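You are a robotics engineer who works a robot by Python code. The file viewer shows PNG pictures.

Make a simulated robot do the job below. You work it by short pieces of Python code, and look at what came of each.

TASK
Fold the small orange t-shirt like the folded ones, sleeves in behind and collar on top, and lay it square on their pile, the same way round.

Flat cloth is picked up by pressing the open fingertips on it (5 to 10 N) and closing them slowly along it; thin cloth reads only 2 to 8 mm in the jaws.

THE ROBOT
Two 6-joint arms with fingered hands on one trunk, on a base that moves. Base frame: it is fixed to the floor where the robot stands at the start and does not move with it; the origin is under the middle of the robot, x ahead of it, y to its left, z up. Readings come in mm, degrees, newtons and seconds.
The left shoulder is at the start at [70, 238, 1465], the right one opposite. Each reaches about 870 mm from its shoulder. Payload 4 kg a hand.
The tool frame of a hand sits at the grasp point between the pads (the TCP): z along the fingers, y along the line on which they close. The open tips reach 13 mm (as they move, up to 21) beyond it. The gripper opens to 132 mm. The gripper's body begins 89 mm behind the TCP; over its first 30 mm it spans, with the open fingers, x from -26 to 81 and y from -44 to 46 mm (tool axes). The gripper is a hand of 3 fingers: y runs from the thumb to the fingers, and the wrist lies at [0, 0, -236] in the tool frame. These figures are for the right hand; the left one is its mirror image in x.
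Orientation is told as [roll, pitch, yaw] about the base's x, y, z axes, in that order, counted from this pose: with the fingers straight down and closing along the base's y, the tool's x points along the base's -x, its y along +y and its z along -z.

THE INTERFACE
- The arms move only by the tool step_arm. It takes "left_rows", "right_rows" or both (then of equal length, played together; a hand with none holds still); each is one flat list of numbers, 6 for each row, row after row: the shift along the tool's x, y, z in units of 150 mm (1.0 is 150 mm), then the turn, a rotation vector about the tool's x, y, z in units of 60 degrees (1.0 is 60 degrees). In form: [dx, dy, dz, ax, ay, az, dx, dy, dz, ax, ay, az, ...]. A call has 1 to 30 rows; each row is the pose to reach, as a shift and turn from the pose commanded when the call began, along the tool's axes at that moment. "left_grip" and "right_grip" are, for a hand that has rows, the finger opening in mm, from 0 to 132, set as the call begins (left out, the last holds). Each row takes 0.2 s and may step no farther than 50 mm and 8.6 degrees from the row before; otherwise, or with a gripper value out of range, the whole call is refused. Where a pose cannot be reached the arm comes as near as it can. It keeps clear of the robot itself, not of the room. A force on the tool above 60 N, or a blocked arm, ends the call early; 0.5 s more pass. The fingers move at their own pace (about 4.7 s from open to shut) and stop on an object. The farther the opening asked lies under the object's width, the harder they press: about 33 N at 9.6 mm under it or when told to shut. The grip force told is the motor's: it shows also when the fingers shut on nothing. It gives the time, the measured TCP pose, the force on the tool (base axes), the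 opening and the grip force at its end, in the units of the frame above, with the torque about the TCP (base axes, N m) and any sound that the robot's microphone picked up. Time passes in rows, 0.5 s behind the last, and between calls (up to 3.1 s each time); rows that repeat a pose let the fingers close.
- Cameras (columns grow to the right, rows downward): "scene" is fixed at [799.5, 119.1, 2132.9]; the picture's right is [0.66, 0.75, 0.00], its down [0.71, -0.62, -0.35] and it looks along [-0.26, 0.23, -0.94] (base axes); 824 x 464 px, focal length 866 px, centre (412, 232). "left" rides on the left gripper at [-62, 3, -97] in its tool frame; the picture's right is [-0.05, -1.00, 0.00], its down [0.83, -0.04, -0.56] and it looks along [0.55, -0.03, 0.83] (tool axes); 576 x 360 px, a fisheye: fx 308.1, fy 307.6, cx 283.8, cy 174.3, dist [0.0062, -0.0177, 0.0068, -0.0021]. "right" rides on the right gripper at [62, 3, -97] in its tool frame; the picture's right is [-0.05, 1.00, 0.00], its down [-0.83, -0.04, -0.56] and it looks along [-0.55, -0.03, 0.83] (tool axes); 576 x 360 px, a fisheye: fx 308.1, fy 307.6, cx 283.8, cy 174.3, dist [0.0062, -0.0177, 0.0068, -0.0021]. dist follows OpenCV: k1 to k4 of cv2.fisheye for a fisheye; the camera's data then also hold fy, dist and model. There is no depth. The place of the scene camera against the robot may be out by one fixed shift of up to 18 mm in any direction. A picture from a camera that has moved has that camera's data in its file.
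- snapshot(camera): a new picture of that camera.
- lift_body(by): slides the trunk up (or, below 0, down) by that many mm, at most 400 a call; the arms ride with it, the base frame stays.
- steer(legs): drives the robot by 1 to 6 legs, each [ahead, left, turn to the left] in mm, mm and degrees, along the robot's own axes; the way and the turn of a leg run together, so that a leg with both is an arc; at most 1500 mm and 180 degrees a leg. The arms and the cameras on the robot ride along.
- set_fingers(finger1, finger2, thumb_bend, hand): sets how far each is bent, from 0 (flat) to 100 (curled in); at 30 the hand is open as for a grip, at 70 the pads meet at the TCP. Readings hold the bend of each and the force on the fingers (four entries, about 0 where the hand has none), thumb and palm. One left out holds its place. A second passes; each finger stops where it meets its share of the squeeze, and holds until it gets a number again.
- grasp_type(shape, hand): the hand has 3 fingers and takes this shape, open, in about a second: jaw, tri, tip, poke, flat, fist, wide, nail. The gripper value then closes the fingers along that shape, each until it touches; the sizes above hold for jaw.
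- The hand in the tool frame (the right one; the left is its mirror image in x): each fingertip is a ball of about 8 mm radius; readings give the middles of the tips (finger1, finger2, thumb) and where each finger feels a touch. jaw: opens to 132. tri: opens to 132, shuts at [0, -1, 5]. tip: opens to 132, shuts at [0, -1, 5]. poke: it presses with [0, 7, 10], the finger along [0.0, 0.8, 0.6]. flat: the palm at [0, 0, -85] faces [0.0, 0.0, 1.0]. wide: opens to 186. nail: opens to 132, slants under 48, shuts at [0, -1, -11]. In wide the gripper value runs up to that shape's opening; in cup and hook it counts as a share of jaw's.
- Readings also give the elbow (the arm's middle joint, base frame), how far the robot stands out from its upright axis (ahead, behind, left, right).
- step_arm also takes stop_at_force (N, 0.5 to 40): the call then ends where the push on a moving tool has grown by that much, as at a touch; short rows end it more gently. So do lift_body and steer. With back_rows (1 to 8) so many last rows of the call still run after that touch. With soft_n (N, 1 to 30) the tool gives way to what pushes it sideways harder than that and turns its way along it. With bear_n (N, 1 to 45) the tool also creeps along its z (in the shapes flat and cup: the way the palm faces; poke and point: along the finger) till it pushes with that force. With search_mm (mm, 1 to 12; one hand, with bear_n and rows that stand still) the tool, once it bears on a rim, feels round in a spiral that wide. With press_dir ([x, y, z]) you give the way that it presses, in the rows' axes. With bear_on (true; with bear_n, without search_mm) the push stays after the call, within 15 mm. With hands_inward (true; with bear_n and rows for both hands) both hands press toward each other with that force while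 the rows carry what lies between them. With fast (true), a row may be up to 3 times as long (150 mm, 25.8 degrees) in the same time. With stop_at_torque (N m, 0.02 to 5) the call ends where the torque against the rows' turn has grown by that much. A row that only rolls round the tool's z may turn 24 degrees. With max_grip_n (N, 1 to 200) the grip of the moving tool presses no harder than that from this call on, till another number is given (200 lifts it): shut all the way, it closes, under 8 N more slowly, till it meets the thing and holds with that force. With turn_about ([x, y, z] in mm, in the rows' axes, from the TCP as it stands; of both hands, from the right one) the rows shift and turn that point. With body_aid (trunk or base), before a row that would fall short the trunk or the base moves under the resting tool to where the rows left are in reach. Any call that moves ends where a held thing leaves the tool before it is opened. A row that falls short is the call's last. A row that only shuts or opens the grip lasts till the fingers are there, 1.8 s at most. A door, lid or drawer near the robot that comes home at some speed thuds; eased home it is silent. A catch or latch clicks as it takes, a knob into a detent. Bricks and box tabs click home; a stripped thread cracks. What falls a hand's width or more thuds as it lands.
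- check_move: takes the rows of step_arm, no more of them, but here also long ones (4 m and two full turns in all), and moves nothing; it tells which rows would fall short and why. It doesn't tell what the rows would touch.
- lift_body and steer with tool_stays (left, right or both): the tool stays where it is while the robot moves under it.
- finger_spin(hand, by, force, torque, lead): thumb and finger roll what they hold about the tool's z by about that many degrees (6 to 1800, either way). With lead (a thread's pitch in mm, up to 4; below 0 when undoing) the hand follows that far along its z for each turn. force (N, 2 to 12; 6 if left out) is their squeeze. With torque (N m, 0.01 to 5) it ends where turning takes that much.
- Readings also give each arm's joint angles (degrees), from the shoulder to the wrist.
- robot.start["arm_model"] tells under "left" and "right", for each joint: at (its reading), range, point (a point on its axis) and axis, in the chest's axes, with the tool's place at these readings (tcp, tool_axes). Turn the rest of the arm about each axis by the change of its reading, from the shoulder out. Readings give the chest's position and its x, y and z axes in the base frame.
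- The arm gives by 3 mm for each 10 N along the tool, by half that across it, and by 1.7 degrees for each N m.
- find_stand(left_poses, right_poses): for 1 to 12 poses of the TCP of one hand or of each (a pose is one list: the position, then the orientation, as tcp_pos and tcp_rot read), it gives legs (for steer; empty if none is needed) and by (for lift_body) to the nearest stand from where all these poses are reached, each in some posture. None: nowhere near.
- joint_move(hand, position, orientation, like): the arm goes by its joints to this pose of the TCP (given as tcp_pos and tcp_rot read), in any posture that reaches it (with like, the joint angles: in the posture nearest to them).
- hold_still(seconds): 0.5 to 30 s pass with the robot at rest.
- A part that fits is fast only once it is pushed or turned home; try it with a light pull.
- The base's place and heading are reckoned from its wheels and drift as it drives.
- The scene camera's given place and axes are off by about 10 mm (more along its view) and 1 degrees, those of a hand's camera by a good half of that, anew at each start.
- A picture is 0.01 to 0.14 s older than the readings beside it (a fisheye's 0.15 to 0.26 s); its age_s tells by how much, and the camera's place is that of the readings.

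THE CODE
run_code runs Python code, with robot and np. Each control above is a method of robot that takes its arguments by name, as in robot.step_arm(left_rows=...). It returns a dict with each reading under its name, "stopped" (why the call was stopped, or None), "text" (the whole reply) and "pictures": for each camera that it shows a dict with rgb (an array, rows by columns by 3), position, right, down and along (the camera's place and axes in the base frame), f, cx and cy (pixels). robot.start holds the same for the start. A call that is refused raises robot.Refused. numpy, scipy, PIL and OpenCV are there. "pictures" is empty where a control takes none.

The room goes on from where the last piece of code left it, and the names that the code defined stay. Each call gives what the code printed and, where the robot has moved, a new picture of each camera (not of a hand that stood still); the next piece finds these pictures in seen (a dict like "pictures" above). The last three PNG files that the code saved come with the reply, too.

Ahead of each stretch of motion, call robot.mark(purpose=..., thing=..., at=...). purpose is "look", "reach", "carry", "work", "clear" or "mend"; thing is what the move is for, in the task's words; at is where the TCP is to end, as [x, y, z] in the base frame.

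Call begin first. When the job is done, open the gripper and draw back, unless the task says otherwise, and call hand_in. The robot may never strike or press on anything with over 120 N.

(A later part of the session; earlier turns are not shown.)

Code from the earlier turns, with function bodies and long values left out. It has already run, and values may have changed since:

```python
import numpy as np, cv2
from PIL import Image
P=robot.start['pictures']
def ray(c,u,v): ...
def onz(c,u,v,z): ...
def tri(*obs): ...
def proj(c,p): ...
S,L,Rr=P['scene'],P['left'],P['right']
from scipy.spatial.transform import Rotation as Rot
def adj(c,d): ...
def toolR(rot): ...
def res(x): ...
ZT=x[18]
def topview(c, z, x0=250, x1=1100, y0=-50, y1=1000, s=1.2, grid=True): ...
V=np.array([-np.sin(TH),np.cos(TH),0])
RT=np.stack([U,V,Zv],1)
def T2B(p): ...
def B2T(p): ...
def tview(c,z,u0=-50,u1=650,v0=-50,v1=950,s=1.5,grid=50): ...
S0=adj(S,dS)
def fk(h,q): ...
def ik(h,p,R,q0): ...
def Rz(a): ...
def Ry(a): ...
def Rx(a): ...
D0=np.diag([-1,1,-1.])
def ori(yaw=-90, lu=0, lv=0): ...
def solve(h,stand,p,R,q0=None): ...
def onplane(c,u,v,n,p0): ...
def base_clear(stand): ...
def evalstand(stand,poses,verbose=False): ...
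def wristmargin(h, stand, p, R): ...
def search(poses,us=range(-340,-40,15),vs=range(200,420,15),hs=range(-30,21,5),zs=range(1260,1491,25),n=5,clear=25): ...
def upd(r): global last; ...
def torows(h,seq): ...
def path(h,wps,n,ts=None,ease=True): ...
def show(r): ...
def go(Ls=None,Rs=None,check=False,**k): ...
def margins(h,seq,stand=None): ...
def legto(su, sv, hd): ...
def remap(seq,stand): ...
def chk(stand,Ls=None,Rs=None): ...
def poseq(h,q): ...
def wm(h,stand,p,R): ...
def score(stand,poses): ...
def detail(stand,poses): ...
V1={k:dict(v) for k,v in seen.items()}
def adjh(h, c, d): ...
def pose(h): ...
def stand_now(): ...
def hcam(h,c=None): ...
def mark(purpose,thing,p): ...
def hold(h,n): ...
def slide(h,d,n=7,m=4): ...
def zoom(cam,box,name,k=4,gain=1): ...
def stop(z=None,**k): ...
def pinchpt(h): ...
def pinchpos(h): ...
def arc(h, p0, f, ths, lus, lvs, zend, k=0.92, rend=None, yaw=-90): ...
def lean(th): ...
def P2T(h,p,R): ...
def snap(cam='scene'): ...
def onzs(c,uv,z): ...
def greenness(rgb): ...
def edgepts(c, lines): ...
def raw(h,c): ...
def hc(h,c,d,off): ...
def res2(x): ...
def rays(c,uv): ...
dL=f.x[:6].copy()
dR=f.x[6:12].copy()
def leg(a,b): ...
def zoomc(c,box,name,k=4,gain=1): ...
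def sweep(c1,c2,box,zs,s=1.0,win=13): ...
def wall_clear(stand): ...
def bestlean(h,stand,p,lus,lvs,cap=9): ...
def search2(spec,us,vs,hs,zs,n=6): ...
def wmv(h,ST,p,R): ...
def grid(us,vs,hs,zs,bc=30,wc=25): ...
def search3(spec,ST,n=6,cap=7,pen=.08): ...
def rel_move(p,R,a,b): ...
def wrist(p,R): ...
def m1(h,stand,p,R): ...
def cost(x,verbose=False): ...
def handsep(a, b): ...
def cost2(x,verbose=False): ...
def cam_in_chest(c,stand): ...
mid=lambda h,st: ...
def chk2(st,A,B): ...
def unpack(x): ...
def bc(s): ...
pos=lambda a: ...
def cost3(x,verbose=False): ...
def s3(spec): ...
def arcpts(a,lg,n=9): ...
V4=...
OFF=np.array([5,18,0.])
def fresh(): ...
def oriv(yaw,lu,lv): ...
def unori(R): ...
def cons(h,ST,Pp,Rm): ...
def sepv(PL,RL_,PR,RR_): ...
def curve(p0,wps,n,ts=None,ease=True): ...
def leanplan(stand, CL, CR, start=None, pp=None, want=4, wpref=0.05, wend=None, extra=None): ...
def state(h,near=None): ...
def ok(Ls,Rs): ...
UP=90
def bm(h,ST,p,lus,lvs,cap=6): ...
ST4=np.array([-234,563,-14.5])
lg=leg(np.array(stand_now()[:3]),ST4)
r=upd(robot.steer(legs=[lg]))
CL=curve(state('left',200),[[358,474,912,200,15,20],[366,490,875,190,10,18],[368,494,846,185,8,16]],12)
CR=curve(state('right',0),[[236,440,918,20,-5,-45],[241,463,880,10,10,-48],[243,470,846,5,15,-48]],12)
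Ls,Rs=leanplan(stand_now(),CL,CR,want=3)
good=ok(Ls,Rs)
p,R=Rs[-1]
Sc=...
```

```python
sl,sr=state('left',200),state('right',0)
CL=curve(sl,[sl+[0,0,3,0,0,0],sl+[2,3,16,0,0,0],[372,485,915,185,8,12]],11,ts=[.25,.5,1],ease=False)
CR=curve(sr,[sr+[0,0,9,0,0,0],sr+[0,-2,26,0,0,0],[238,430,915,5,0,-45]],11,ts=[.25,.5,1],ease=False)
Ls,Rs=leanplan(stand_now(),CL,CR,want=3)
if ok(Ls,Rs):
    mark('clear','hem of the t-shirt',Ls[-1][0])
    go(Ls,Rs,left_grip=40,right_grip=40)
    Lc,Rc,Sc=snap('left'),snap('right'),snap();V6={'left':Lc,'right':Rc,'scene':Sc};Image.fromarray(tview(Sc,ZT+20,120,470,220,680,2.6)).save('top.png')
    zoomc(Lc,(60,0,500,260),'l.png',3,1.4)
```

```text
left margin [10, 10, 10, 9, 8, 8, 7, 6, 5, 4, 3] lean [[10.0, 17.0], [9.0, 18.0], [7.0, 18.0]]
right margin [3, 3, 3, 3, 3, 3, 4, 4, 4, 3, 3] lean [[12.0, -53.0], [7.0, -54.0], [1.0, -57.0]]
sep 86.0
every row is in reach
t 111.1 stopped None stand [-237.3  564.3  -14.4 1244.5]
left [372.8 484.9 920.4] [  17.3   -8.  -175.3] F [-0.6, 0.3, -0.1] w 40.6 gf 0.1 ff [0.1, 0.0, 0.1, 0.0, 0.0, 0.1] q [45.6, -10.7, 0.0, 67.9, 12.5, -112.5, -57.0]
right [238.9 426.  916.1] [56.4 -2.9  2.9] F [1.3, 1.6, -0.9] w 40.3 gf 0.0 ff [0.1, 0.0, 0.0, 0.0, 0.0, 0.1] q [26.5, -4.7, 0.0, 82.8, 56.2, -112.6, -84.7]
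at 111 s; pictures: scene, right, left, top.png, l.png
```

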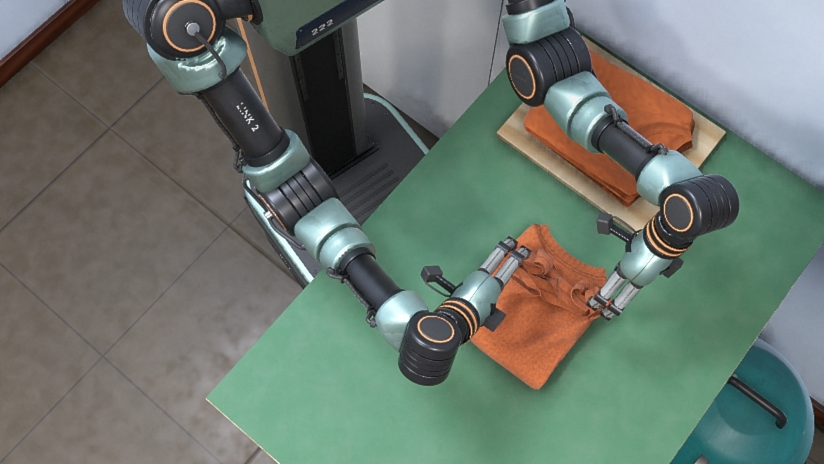

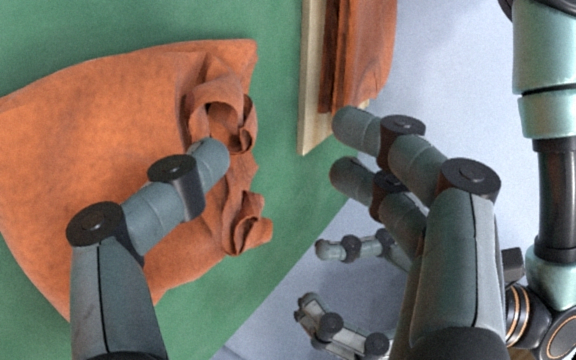

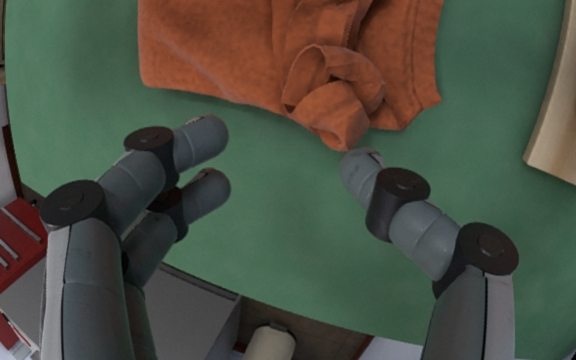

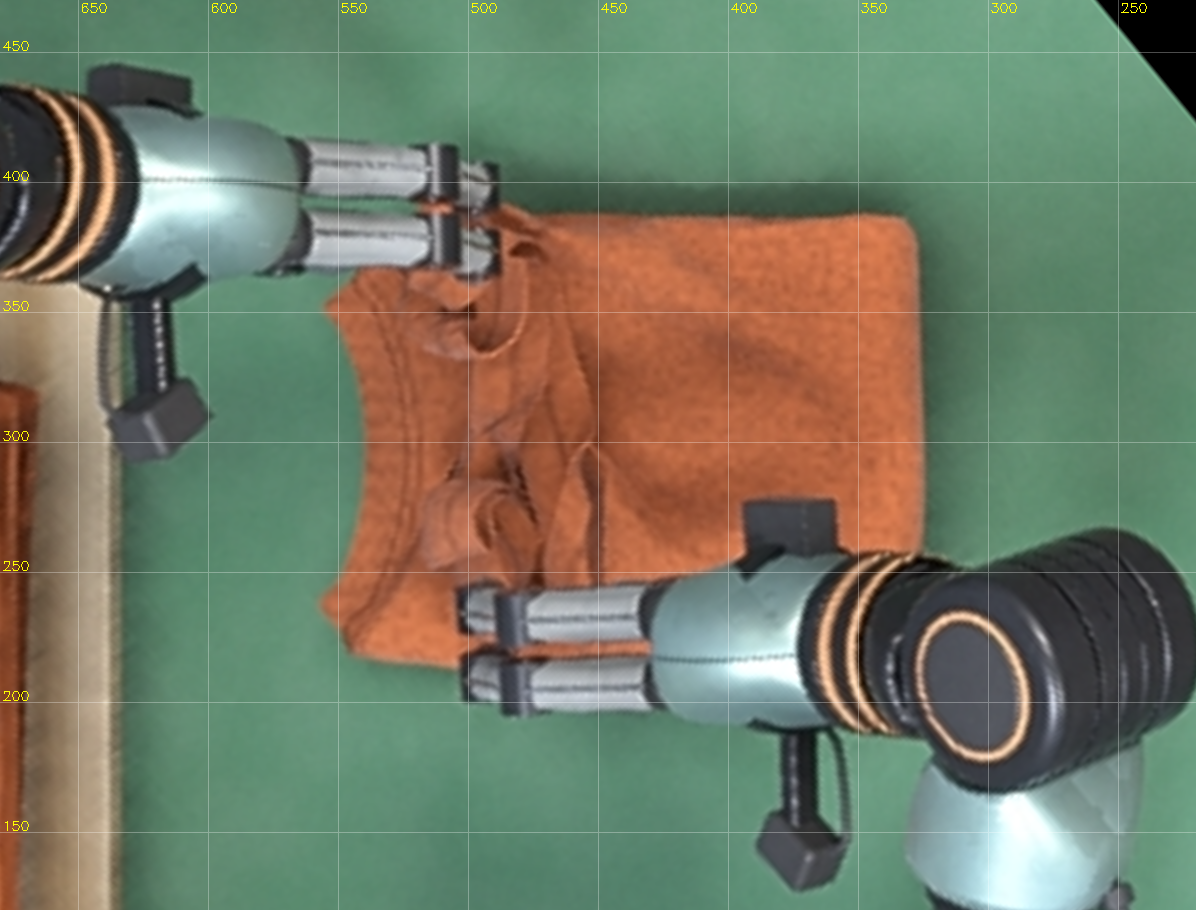

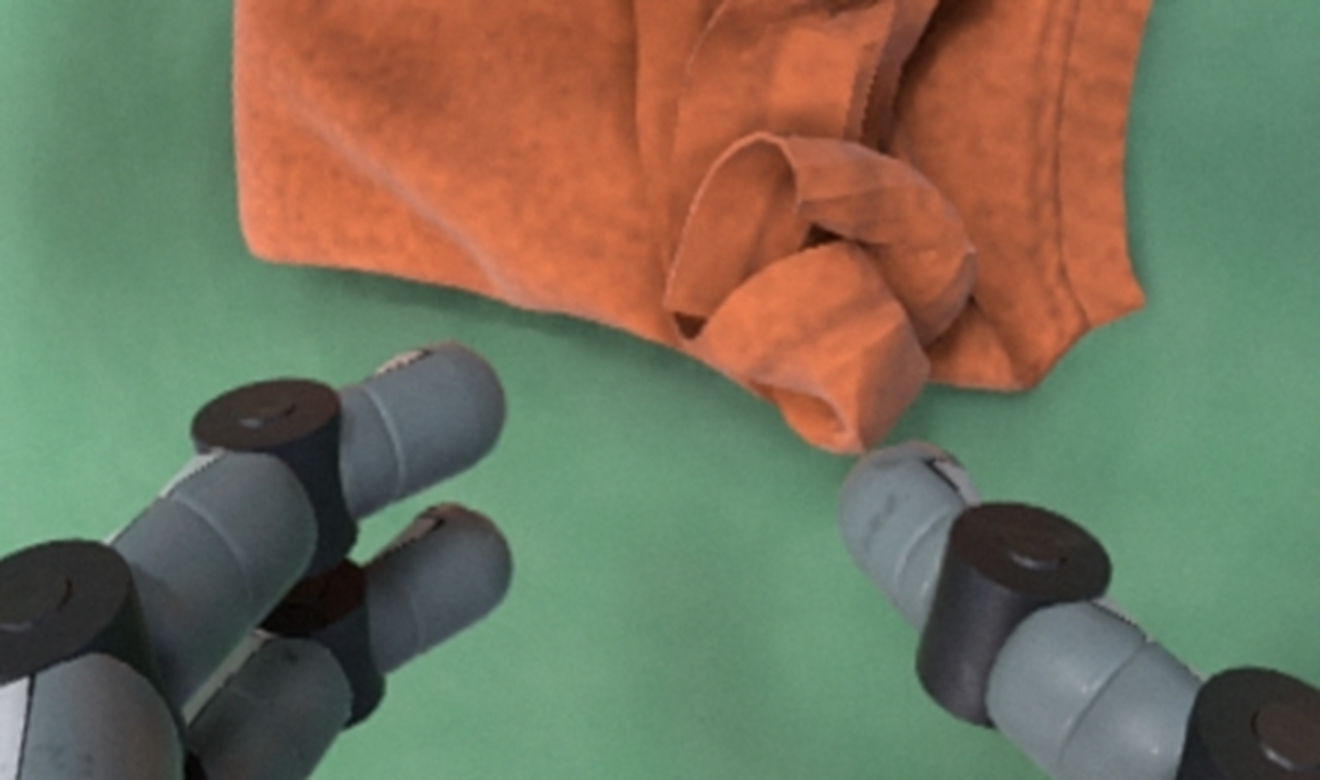

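```python
print('board scene',[B2T(onz(S0,u-.5,v-.5,ZT+12)).round(1) for u,v in[(497,132.5),(643.5,238),(725.5,131.5),(582.5,35.7)]])
print('collar scene',[B2T(onz(Sc,u-.5,v-.5,ZT+4)).round(1) for u,v in[(547,224),(603.5,267.5)]])
print('left cam collar',B2T(onz(Lc,441,100,ZT+4)).round(1),'board',B2T(onz(Lc,526,163,ZT+12)).round(1),B2T(onz(Lc,525,168,ZT)).round(1))
print('right cam board',B2T(onz(Rc,303,155,ZT+12)).round(1))
def hmap(c1,c2,box,step=15,thr=.7):
    Hm,C=sweep(c1,c2,box,np.arange(800,885,1.5),win=15);vs=list(range(box[3]-10,box[2],-step));print('v:  ',' '.join('%4d'%v for v in vs))
    for uu in range(box[1]-10,box[0],-step):print(uu,' ',' '.join('%4d'%(Hm[box[1]-uu,box[3]-vv]-801) if C[box[1]-uu,box[3]-vv]>thr else '   .' for vv in vs))
zoomc(Rc,(100,20,340,280),'r.png',4,1.3);zoomc(Sc,(480,210,630,360),'s.png',7,1.15)
```

```text
board scene [array([ 68.9, 642.7, 813.2]), array([370.8, 642.3, 813.2]), array([369.8, 893.7, 813.2]), array([ 69.1, 894. , 813.2])]
collar scene [array([233.6, 564.8, 805.2]), array([349.3, 562.1, 805.2])]
left cam collar [347.1 561.4 805.2] board [367.2 640.3 813.2] [373.6 649.  801.2]
right cam board [367.3 630.3 813.2]
at 111 s; pictures: r.png, s.png
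```

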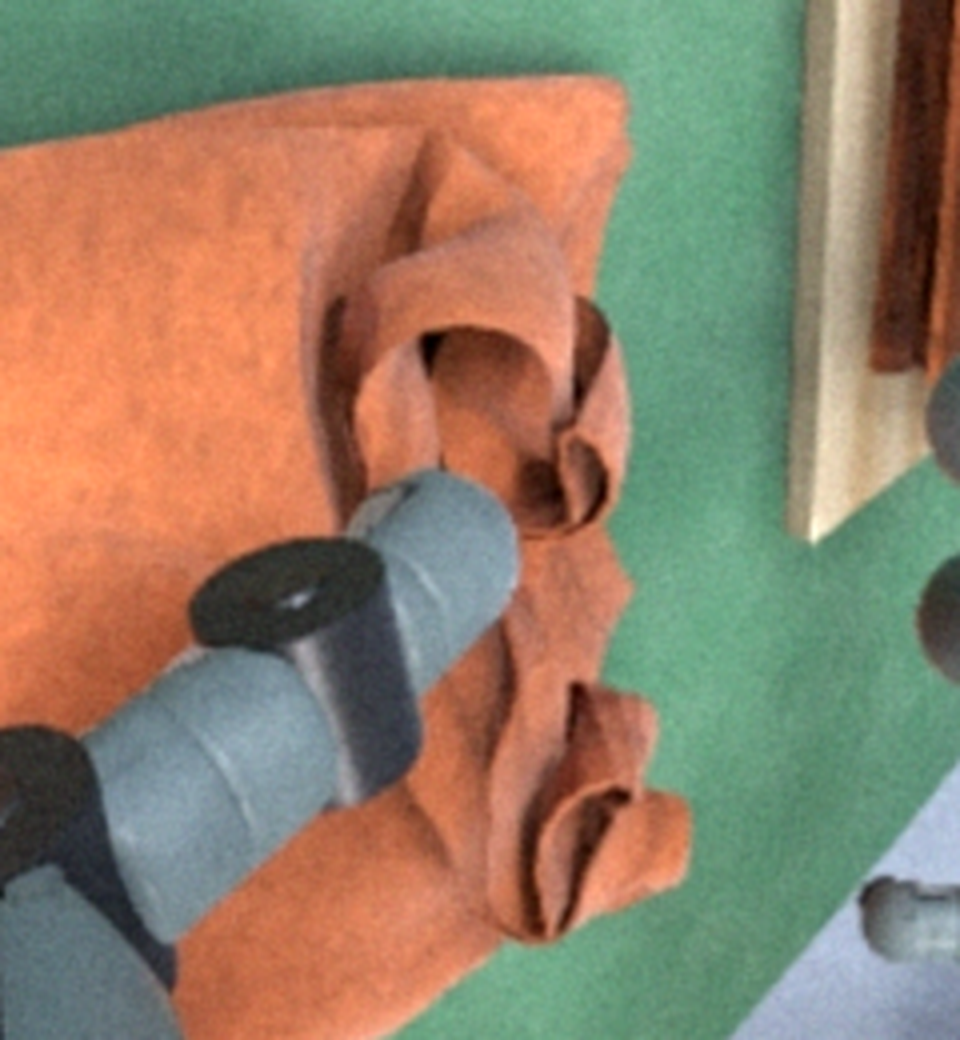

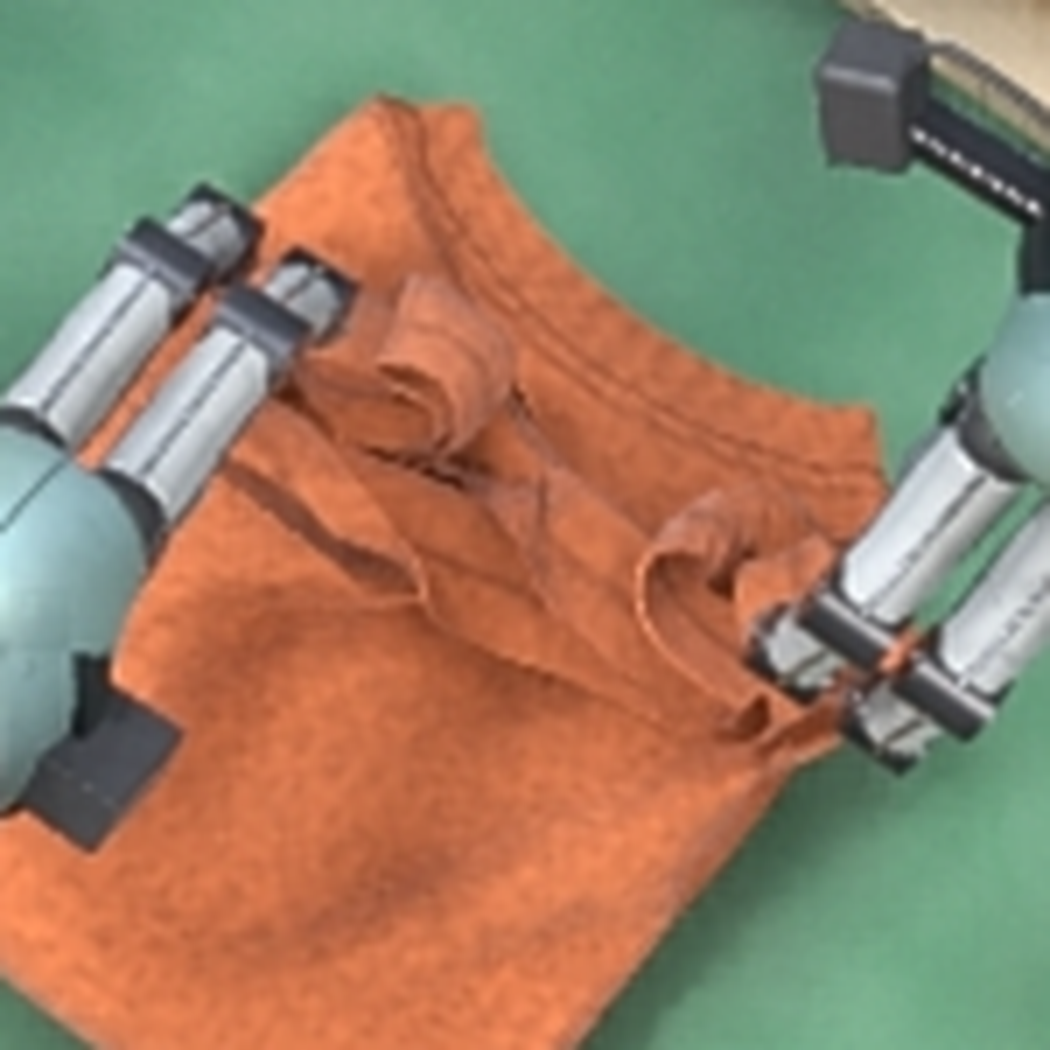

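```python
OFF=OFF+np.array([-2.5,-1.5,0])
Lc,Rc,Sc=snap('left'),snap('right'),snap()
print('left');hmap(Sc,Lc,(270,400,320,570));print('right');hmap(Sc,Rc,(200,400,320,570))
```

```text
left
v:    560  545  530  515  500  485  470  455  440  425  410  395  380  365  350  335
390      .    .    .    .    .    .   23   15   12   14   14   14   17   17   18   18
375      .    .    .    .    .    .    .    .   15   11   14   17   20   18   18   18
360     -1    .    .    .    .    .    .    .   39   42    .    .    .    .    .   18
345      0    0    .    .   50    .    .    .   39   38   39   41   42    .    .   21
330      2   -1    0    .    .    .    .    .    .    .    .    .    .    .    .   23
315      2   -1    0    .    .    .    .    .    .    .    .    .    .    .    .    .
300      0   -1    .    .    .    .    .    .    .    .    .    .    .    .    .    .
285      .    .    .    .    .    .    .    .    .    .    .    .    .    .    .    .
right
v:    560  545  530  515  500  485  470  455  440  425  410  395  380  365  350  335
390      .    .    .   83    .    .    .   32   30    .   21    .    .    .    .    .
375      .    .    .    .    .    .    .    .    .    .   21    .    .    .    .    .
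360      .    .    .    .    .    .    .    .    .    .   39    .    .    .    .    .
345      .    .    .    .    .    .    .    .    .    .    .    .    .    .    .    .
330      .    .    .    .    .    .    .    .    .    .    .    .    .    .    .   18
315      .    .    .    .    .    .    .    .   26    .    .    .    .    .    .   20
300     12   12    .    .    .    .    .    .    .    .    .    .    .    .    .   21
285     11   11   59    .    .    .    .    .    .    .    .    .    .    .    .   21
270      .    .    .   78    .    .    .    .    .    .    .    .   71    .    .   20
255     -1   -1    .    .    .    .    .    .   30    .    .    .    .    .    .    .
240      .    .   21    .    .    .    .    .    .    .    .    .    .    .    .    .
225      .    .   15   20    .    .    .    .    .    .    .    .    .    .    .    .
210      .    .   18   23    .    .    .   63    .    .    .    5    .    .    .    .
at 111 s; pictures: none, as the robot has not moved
```

```python
PP0=np.array([0,0,4.8])
sl,sr=state('left',200),state('right',0)
CL=curve(sl,[[362,464,888,182,8,18],[357,462,856,180,8,18],[356,472,838,180,6,18],[356,492,833,180,5,16],[355,552,827,180,4,12],[350,562,845,180,4,14],[325,545,885,180,4,20]],28,ts=[.14,.27,.38,.48,.78,.88,1],ease=False)
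CR=curve(sr,[[232,370,925,5,-5,-48],[225,325,915,3,-5,-38]],28,ts=[.4,1])
Ls,Rs=leanplan(stand_now(),CL,CR,pp=[PP0,pinchpt('right')],want=3)
if ok(Ls,Rs):
    mark('work','smooth the curled hem of the t-shirt',[355,552,832])
    go(Ls,Rs,left_grip=8)
    Lc,Rc,Sc=snap('left'),snap('right'),snap();Image.fromarray(tview(Sc,ZT+20,120,470,220,680,2.6)).save('top.png')
```

```text
left margin [4, 5, 6, 7, 7, 6, 6, 5, 5, 5, 6, 6, 7, 7, 8, 9, 9, 9, 9, 9, 9, 9, 9, 8, 7, 6, 5, 3] lean [[7.0, 18.0], [5.0, 15.0], [-3.0, 22.0]]
right margin [3, 3, 3, 3, 3, 3, 3, 3, 3, 3, 3, 3, 3, 3, 3, 3, 3, 3, 3, 3, 3, 3, 3, 3, 3, 3, 3, 3] lean [[1.0, -57.0], [-9.0, -48.0], [-10.0, -42.0]]
sep 99.0
every row is in reach
t 117.3 stopped None stand [-234.8  565.8  -14.4 1244.5]
left [324.4 547.3 889.3] [ 21.5   2.6 179.9] F [-0.7, 0.5, -0.4] w 8.2 gf 0.0 ff [0.0, 0.0, 0.0, 0.0, 0.1, 0.0] q [24.8, -6.6, 0.0, 97.4, 15.0, -112.7, -66.8]
right [224.  321.9 918.5] [ 41.8 -12.7   2.3] F [1.0, 0.7, -0.3] w 40.3 gf 0.1 ff [0.0, 0.0, 0.0, 0.1, 0.0, 0.0] q [23.2, 8.5, 0.0, 95.9, 56.5, -111.8, -89.3]
at 117 s; pictures: scene, right, left, top.png
```

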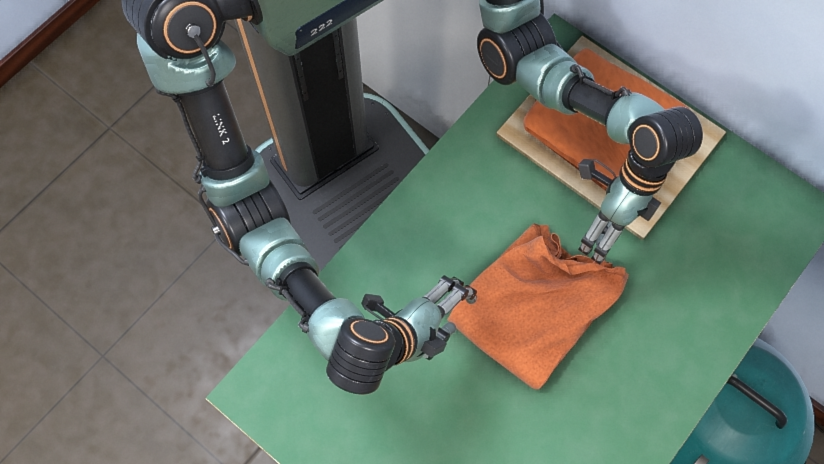

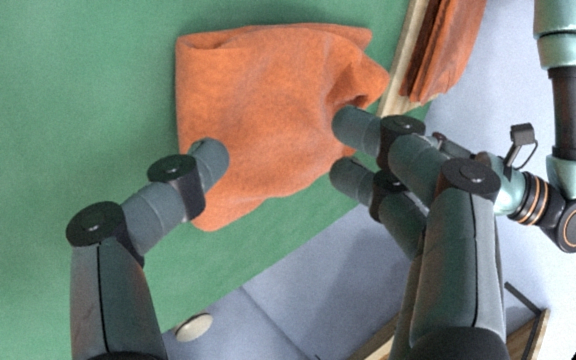

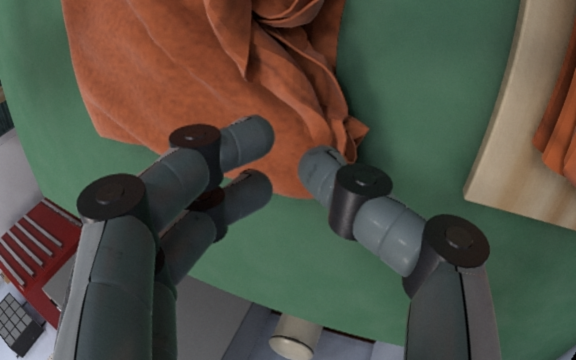

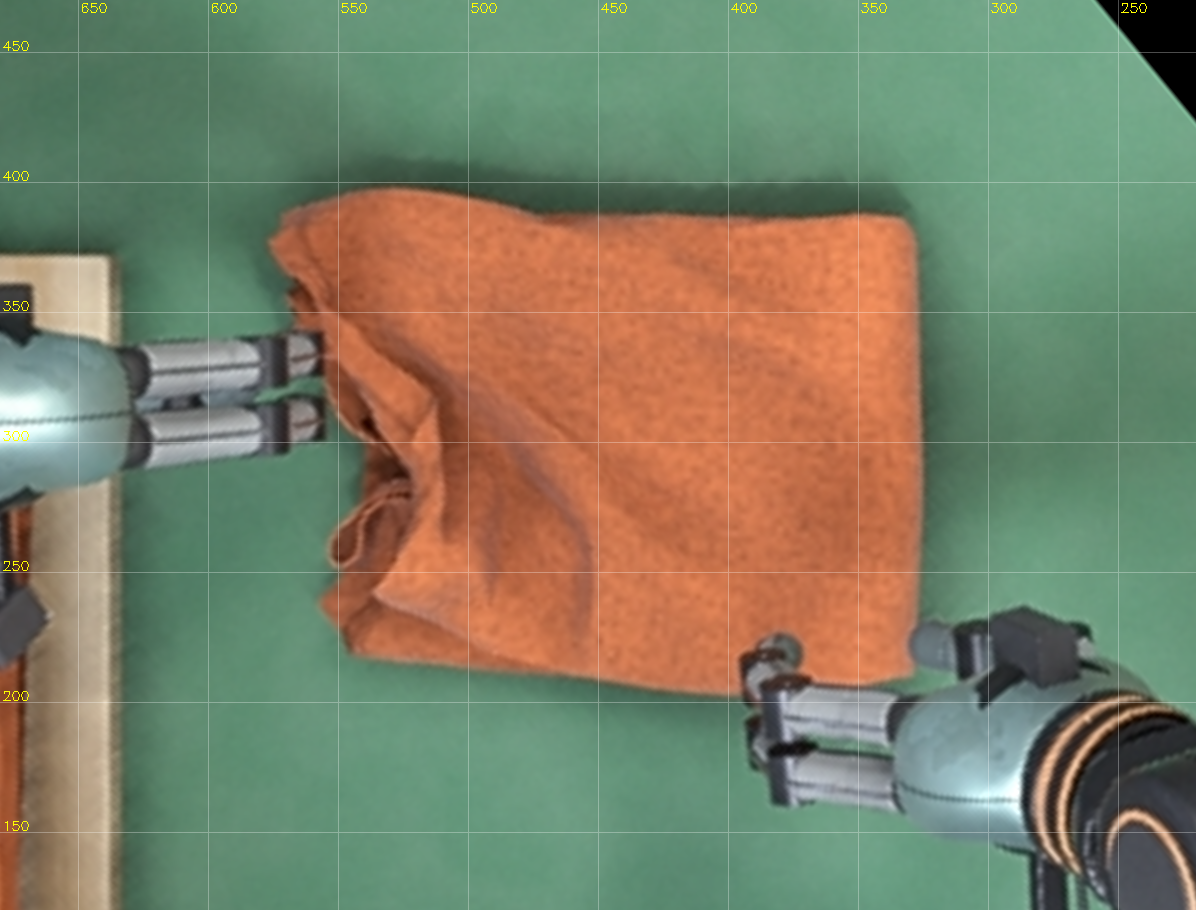

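```python
print('left');hmap(Sc,Lc,(200,400,380,590));print('right');hmap(Sc,Rc,(200,400,315,540),step=12)
zoomc(Lc,(60,0,400,230),'l.png',4,1.4);zoomc(Rc,(150,0,420,250),'r.png',4,1.2)
```

```text
left
v:    580  565  550  535  520  505  490  475  460  445  430  415  400  385
390      .    .    .   23    .    8    .    .    .    .   59   59   23   26
375      .    .    .    .    .    .    .    .    .    .    .   26   23   27
360      .    .    .    .    .    .    .    .    .    .    .    .    .    .
345      .    .    .    .    .    .    .    .    .    .   41    .    .    .
330      .    .    .    .   24   24    .    .    .   36    .    .    .    .
315      .    .    .    .    .   26    .    .    .   36    .   35   35    .
300      .    .    .    .    .    .    .    .    .   38   38   36    .    .
285      .    .    .    .    .    .    .    .   -1    .    .    .    .    .
270      .    .    .    .    .    .    .    .    .    .    .    .    .    .
255      .    .    .    .    .    .    .    .    .    .    .    .    .    .
240      .    .    .    .    .    .    .    .    .    .    .    .    .    .
225      .    .    .    .    .    .    .    .    .    .    .    .    .    .
210      .    .    .    .    .    .    .    .    .    .    .    .    .    .
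right
v:    530  518  506  494  482  470  458  446  434  422  410  398  386  374  362  350  338  326
390      .    .   24   26    .    .   35   33   32    .   23   24   26   27   26   26    .   18
378      .    .    .   24    .    .   35   33   30   23   21   24   26   26   26   26   20   18
366      .    .    .    .    .    .    .    .    .    .    .    .    .    .    .   26   26    .
354      .    .    .    .    .    .    .    .    .    .    .   42    .    .    .    .   35    .
342     68    .    .    .    .    .    .    .    .    .    .    .    .    .    .    .   42    .
330      .    .    .    .    .    .    .    .    .    .    .    .    .    .    .    .   48    .
318      .    .    .    .    .    .    .    .    .    .    .    .    .    .    .    .    .    .
306      .    .    .    .    .    .    .    .    .    .    .    .    .    .    .    .    .   57
294      .    .    .    .    .    .   21    .   36    .    .    .    .    .    .    .   -1    0
282      .    .    .    .    .    .    .    .    .    .    .    .    .    .    .    .    3    5
270      .    .    .    .    .    .    .    .    .    .    .    .    .    .    .    .    5    6
258      .    .   60    .    .    .    .    .    .    .    .    .    .    .    .   -1    5    5
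246      .    .    .    .    .    .    .    .    .    .    .    .    .    .    .    .    3    5
234      .    .    .    .    .    .   29    .    .    .    .    .    .    .    .    .    3    5
222      .   18   20    .   11   14   17   18   20   26   29    .    .    .    .   36   35    3
210     18   18   20   18   15   15   17   18   21   23   26   30    .    .    .   12    8    8
at 117 s; pictures: l.png, r.png
```

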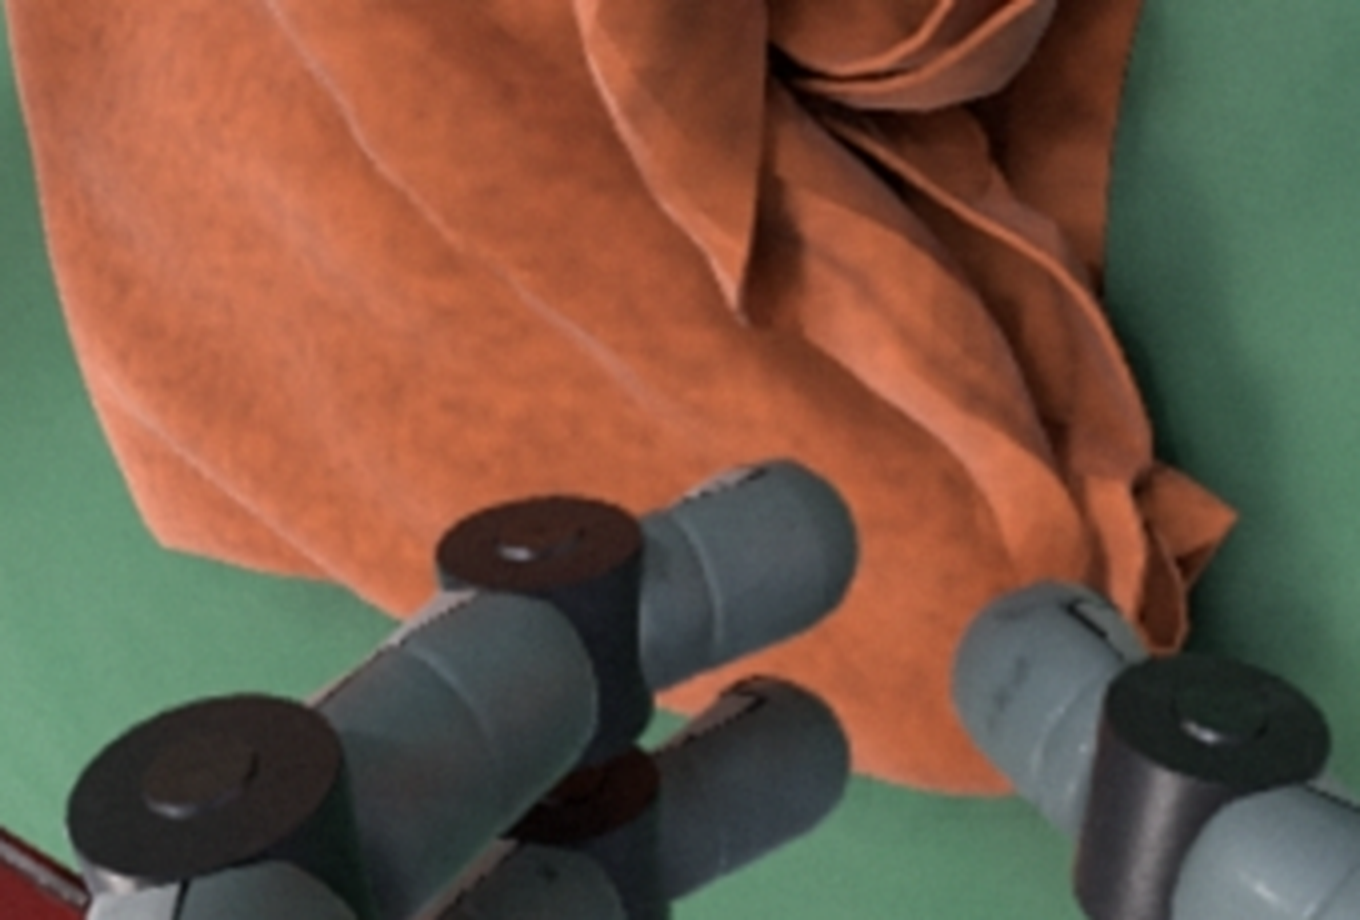

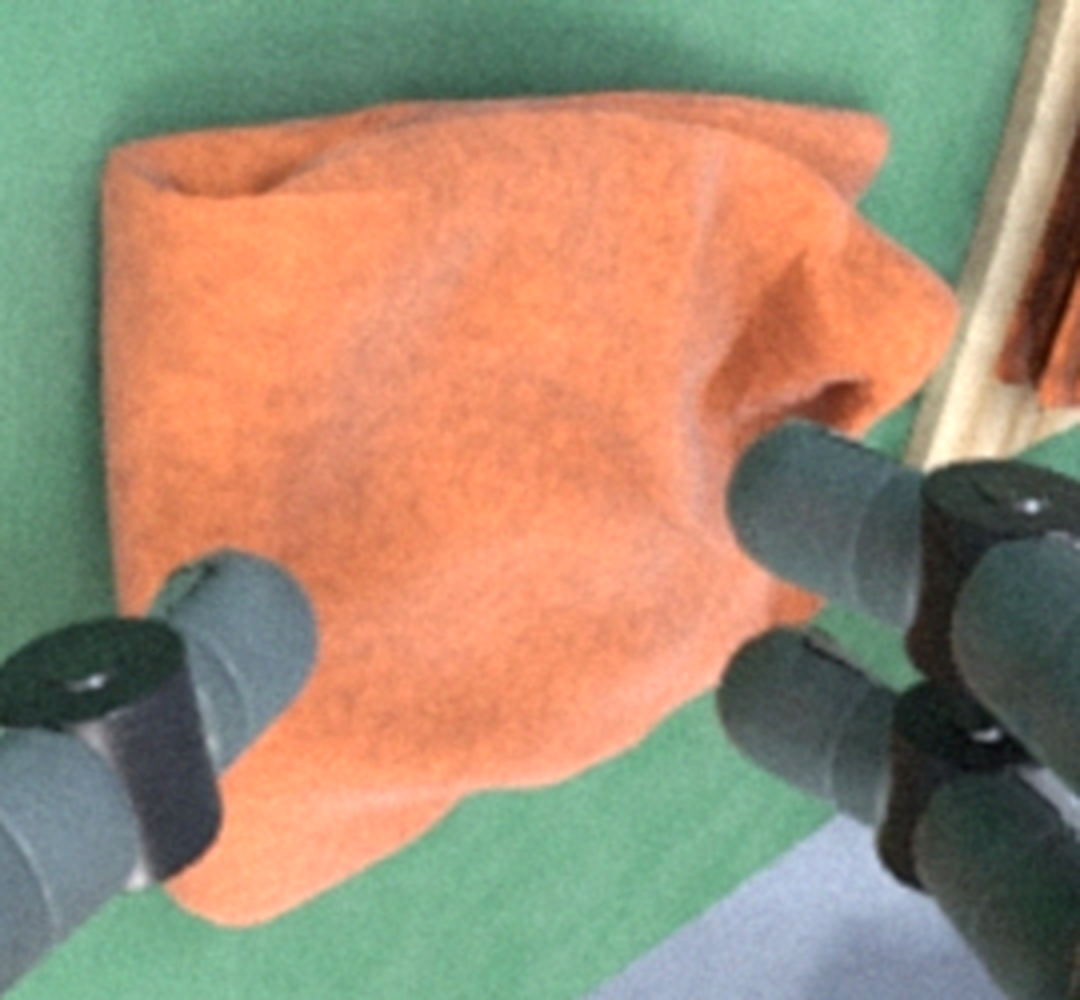

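```python
sl,sr=state('left',200),state('right',0)
CL=curve(sl,[[282,500,888,180,5,25],[268,480,866,180,8,25],[265,487,838,180,8,25],[263,508,830,180,8,22],[260,538,825,180,8,20],[262,541,850,180,6,22],[300,500,905,180,4,24]],25,ts=[.16,.3,.44,.58,.75,.86,1],ease=False)
CR=np.array([sr]*25)
Ls,Rs=leanplan(stand_now(),CL,CR,pp=[PP0,pinchpt('right')],want=3)
if ok(Ls,None):
    mark('work','smooth the curled hem of the t-shirt',[260,538,830])
    go(Ls)
    Lc,Rc,Sc=snap('left'),snap('right'),snap();Image.fromarray(tview(Sc,ZT+20,120,470,220,680,2.6)).save('top.png');zoomc(Rc,(150,0,420,250),'r.png',4,1.2)
```

```text
left margin [3, 3, 3, 3, 3, 3, 3, 3, 3, 3, 3, 3, 3, 3, 3, 3, 3, 4, 4, 4, 4, 3, 3, 3, 3] lean [[-2.0, 24.0], [13.0, 29.0], [0.0, 31.0]]
right margin [3, 3, 3, 3, 3, 3, 3, 3, 3, 3, 3, 3, 3, 3, 3, 3, 3, 3, 3, 3, 3, 3, 3, 3, 3] lean [[-11.0, -42.0], [-11.0, -42.0], [-11.0, -42.0]]
sep 148.0
every row is in reach
t 123.5 stopped None stand [-234.8  565.8  -14.4 1244.5]
left [301.3 502.7 909.3] [  30.9   -0.5 -179.8] F [-0.7, 0.8, -0.2] w 6.8 gf 0.0 ff [0.0, 0.0, 0.0, 0.2, 0.0, 0.1] q [23.6, -9.2, 0.0, 99.5, 22.7, -112.0, -61.4]
right [224.2 322.1 918.6] [ 41.8 -12.7   2.3] F [1.0, 1.3, -0.3] w 40.3 gf 0.1 ff [0.1, 0.0, 0.0, 0.1, 0.0, 0.0] q [23.2, 8.4, 0.0, 95.8, 56.4, -111.8, -89.3]
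at 124 s; pictures: scene, left, top.png, r.png
```

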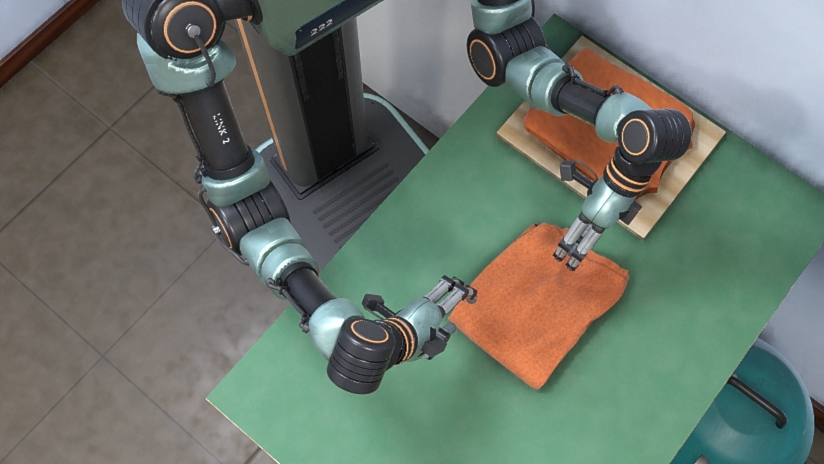

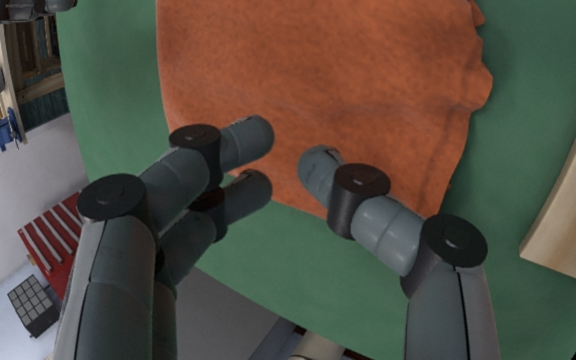

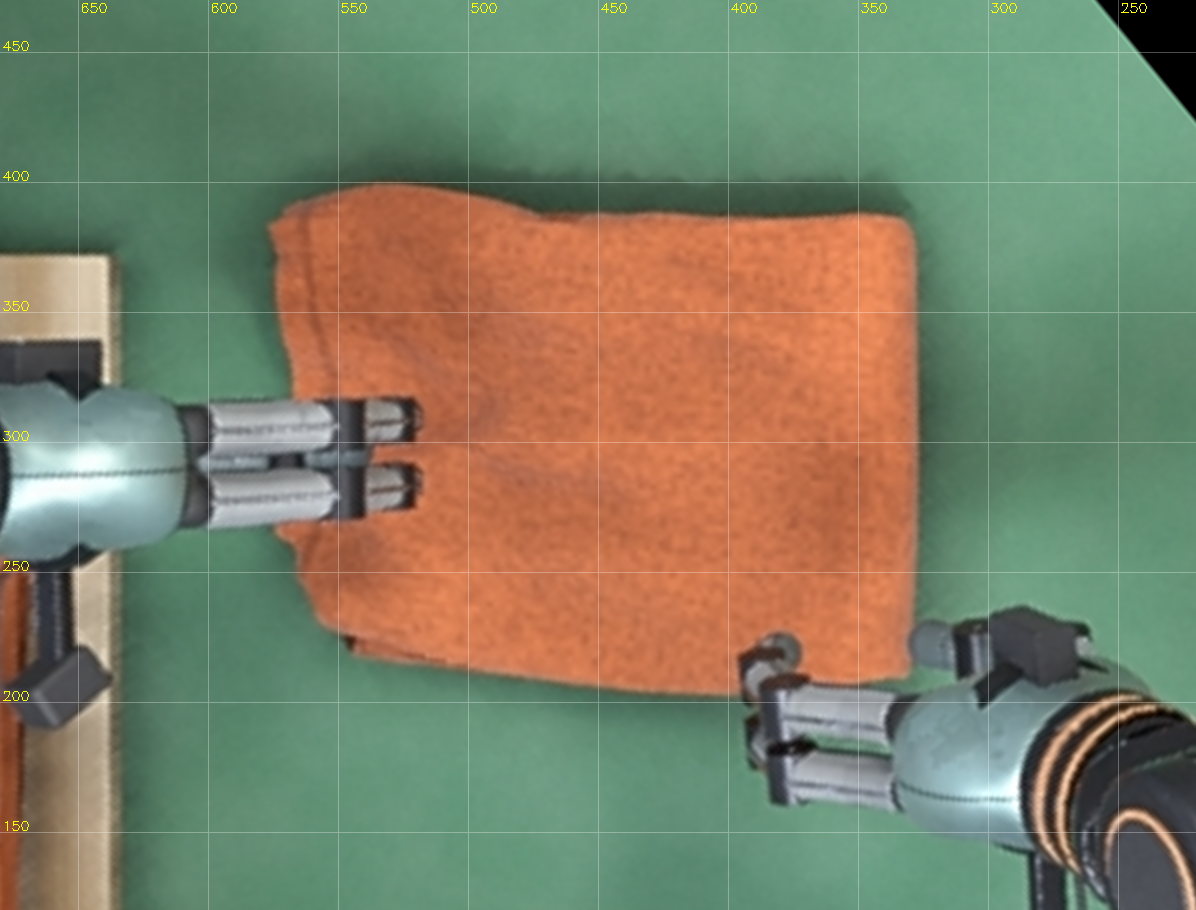

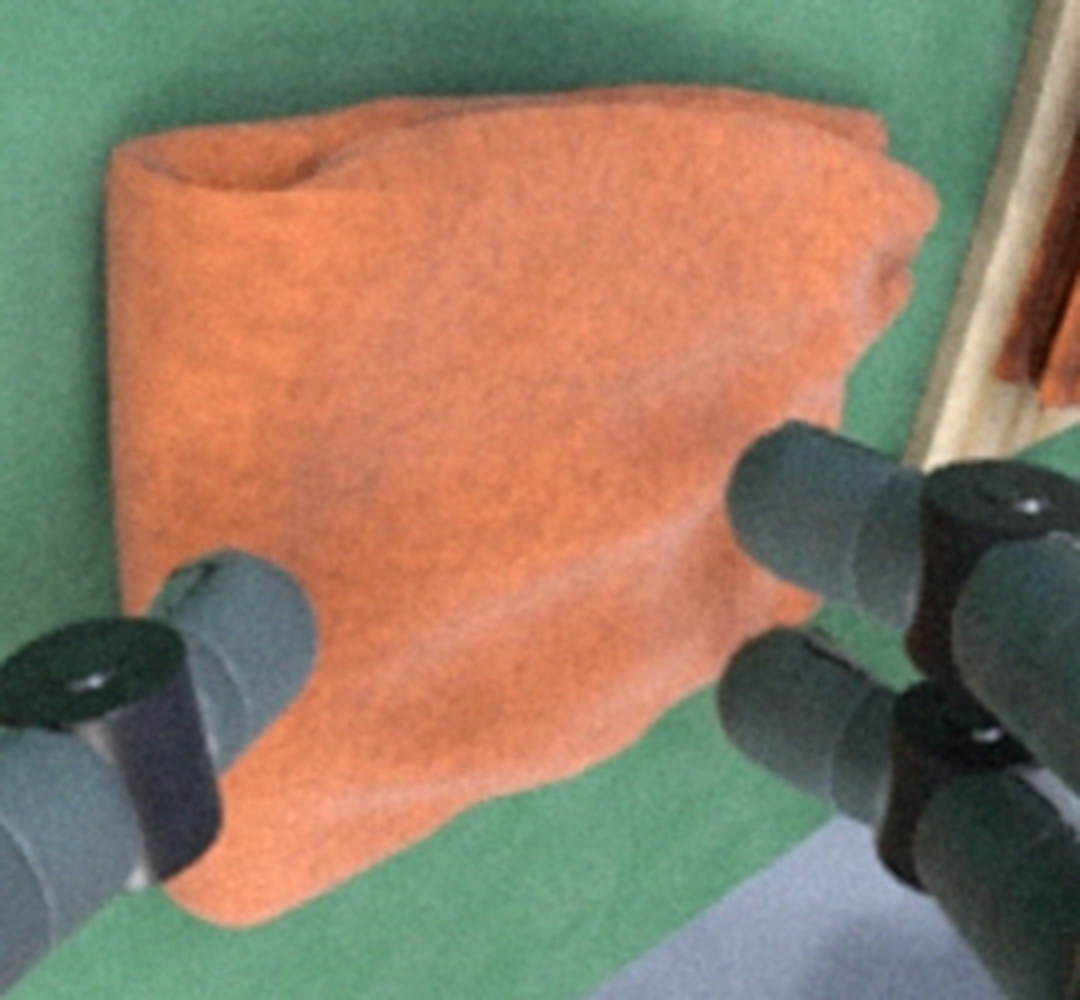

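```python
def wview(c,vv,u0=-600,u1=600,z0=650,z1=1450,s=.55):
    H=int((z1-z0)*s);W=int((u1-u0)*s);Z=z1-(np.arange(H)+.5)/s;X=u0+(np.arange(W)+.5)/s
    ZZ,XX=np.meshgrid(Z,X,indexing='ij');G=T2B(np.stack([XX,np.full_like(XX,vv),ZZ],-1).reshape(-1,3))
    uv=proj(c,G).astype(np.float32);d=G-c['position'];cs=(d@c['along'])/np.linalg.norm(d,axis=1);uv[cs<.3]=-10;uv=uv.reshape(H,W,2)
    im=cv2.remap(np.ascontiguousarray(c['rgb']),uv[...,0],uv[...,1],cv2.INTER_CUBIC)
    for z in range(700,1450,100):cv2.putText(im,str(z),(0,int((z1-z)*s)+4),0,.4,(255,255,0),1)
    for x_ in range(-500,600,100):cv2.putText(im,str(x_),(int((x_-u0)*s)-10,12),0,.4,(255,255,0),1)
    return im
cs_=[adj(L,dL),S0,hc('left',V1['left'],dL,[1,10,0]),V4['left'],V6['right'],Rc]
ims=[wview(c,905) for c in cs_]
Image.fromarray(np.vstack([np.hstack(ims[0:2]),np.hstack(ims[2:4]),np.hstack(ims[4:6])])).save('wall.png')
```

```text
at 124 s; pictures: wall.png
```

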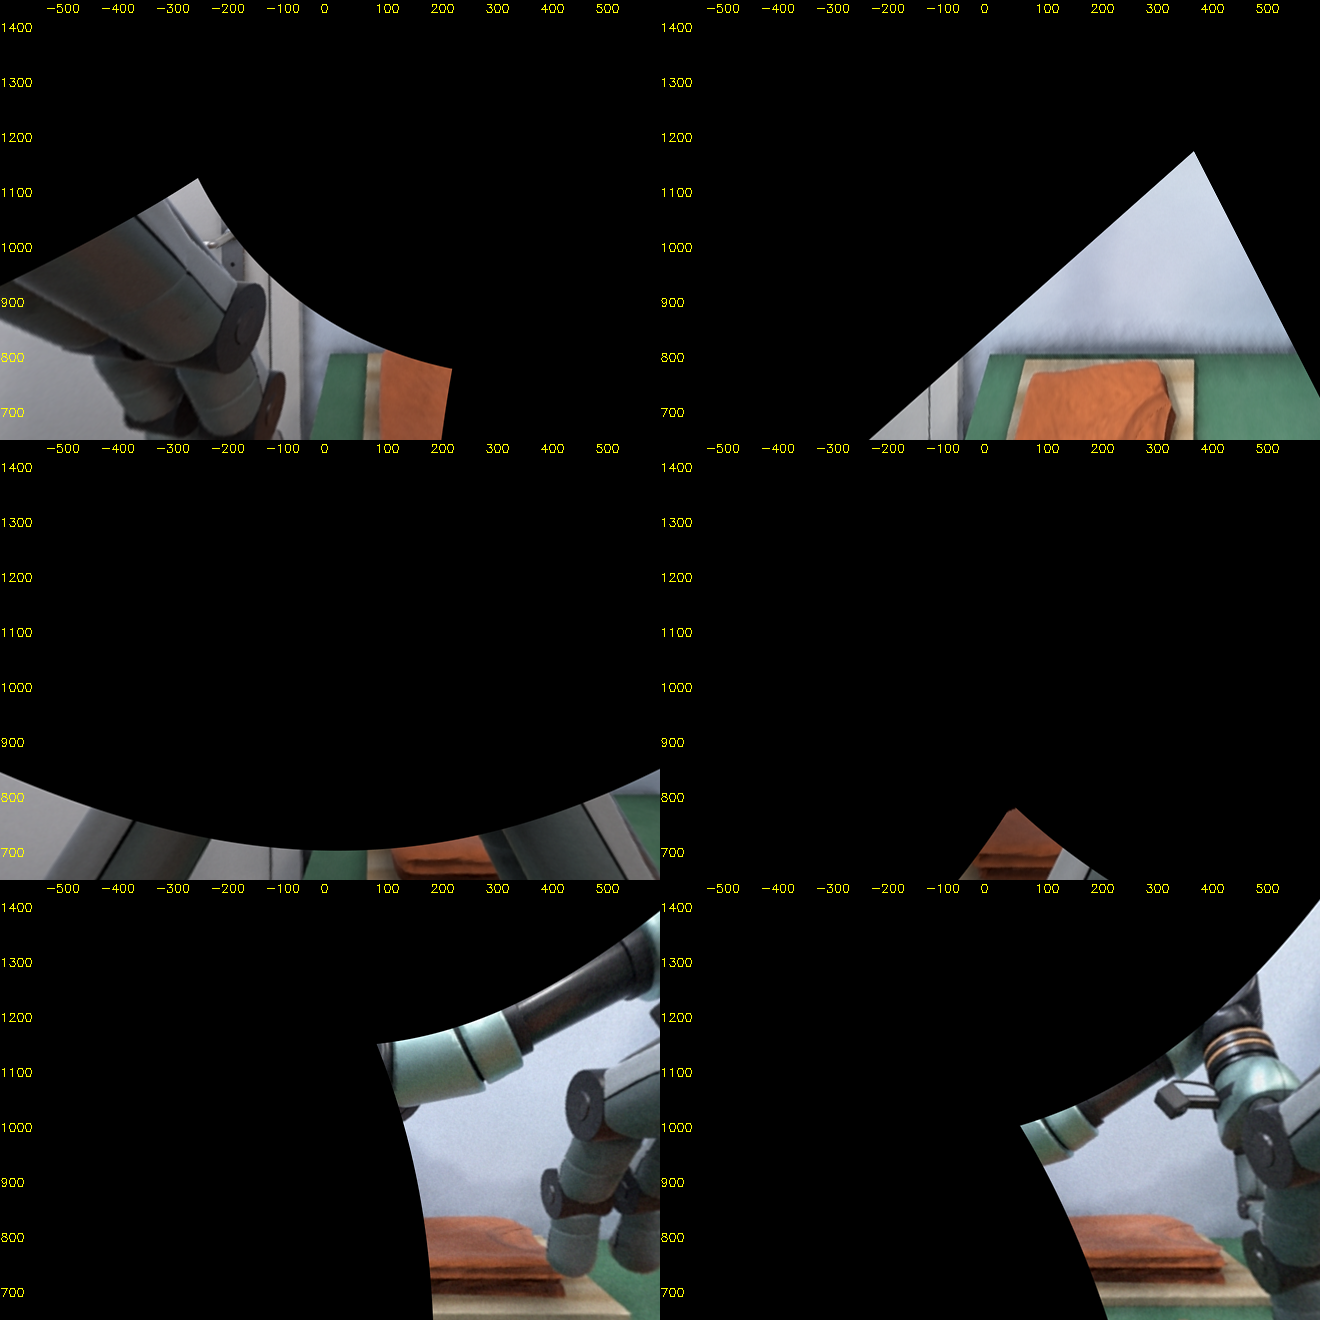

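```python
def camat(h,p,eul):
    R=Rot.from_euler('xyz',eul,degrees=True).as_matrix()@D0;c0=adj(P[h],dL if h=='left' else dR)
    R0_=toolR(robot.start[h+'_tcp_rot']);M=RT@R@R0_.T;c=dict(c0)
    c['position']=T2B(p)+M@(c0['position']-np.array(robot.start[h+'_tcp_pos']))
    for k in('right','down','along'):c[k]=M@c0[k]
    return c
c102=camat('right',[232.5,412.3,944.4],[27.9,-39.1,29.4])
for u,v in[(530,245),(570,235),(545,278),(574,265),(512,20),(487,45)]:print((u,v),B2T(onplane(c102,u,v,V,T2B([0,910,0]))).round())
print('pile corners',tri((S0,630.5,194.5),(V6['right'],352,110)),)
zoomc(V6['right'],(290,0,420,170),'r.png',7,1.3)
print('pile heights');
Hm,C=sweep(S0,V6['right'],(80,350,660,880),np.arange(815,870,1.),win=25);print([(uu,vv,int(Hm[350-uu,880-vv]-801),round(float(C[350-uu,880-vv]),2)) for uu in(200,250,300) for vv in(690,730,770)])
Hm,C=sweep(S0,adj(L,dL),(80,350,660,880),np.arange(815,870,1.),win=25);print([(uu,vv,int(Hm[350-uu,880-vv]-801),round(float(C[350-uu,880-vv]),2)) for uu in(95,110,130) for vv in(690,730,770,820)])
```

```text
(530, 245) [ 185.  910. 1171.]
(570, 235) [ 104.  910. 1189.]
(545, 278) [ 176.  910. 1247.]
(574, 265) [ 112.  910. 1248.]
(512, 20) [ 13. 910. 805.]
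(487, 45) [ 86. 910. 818.]
pile corners (array([627.7, 757.4, 853.1]), [1.5, 1.5])
pile heights
[(200, 690, 24, 0.81), (200, 730, 68, 0.09), (200, 770, 63, 0.26), (250, 690, 40, 0.78), (250, 730, 42, 0.37), (250, 770, 46, 0.58), (300, 690, 20, 0.54), (300, 730, 38, 0.59), (300, 770, 45, 0.57)]
[(95, 690, 46, 0.91), (95, 730, 48, 0.9), (95, 770, 48, 0.96), (95, 820, 42, 0.64), (110, 690, 49, 0.77), (110, 730, 53, 0.87), (110, 770, 51, 0.94), (110, 820, 43, 0.54), (130, 690, 49, 0.29), (130, 730, 53, 0.26), (130, 770, 53, 0.82), (130, 820, 35, 0.35)]
at 124 s; pictures: r.png
```

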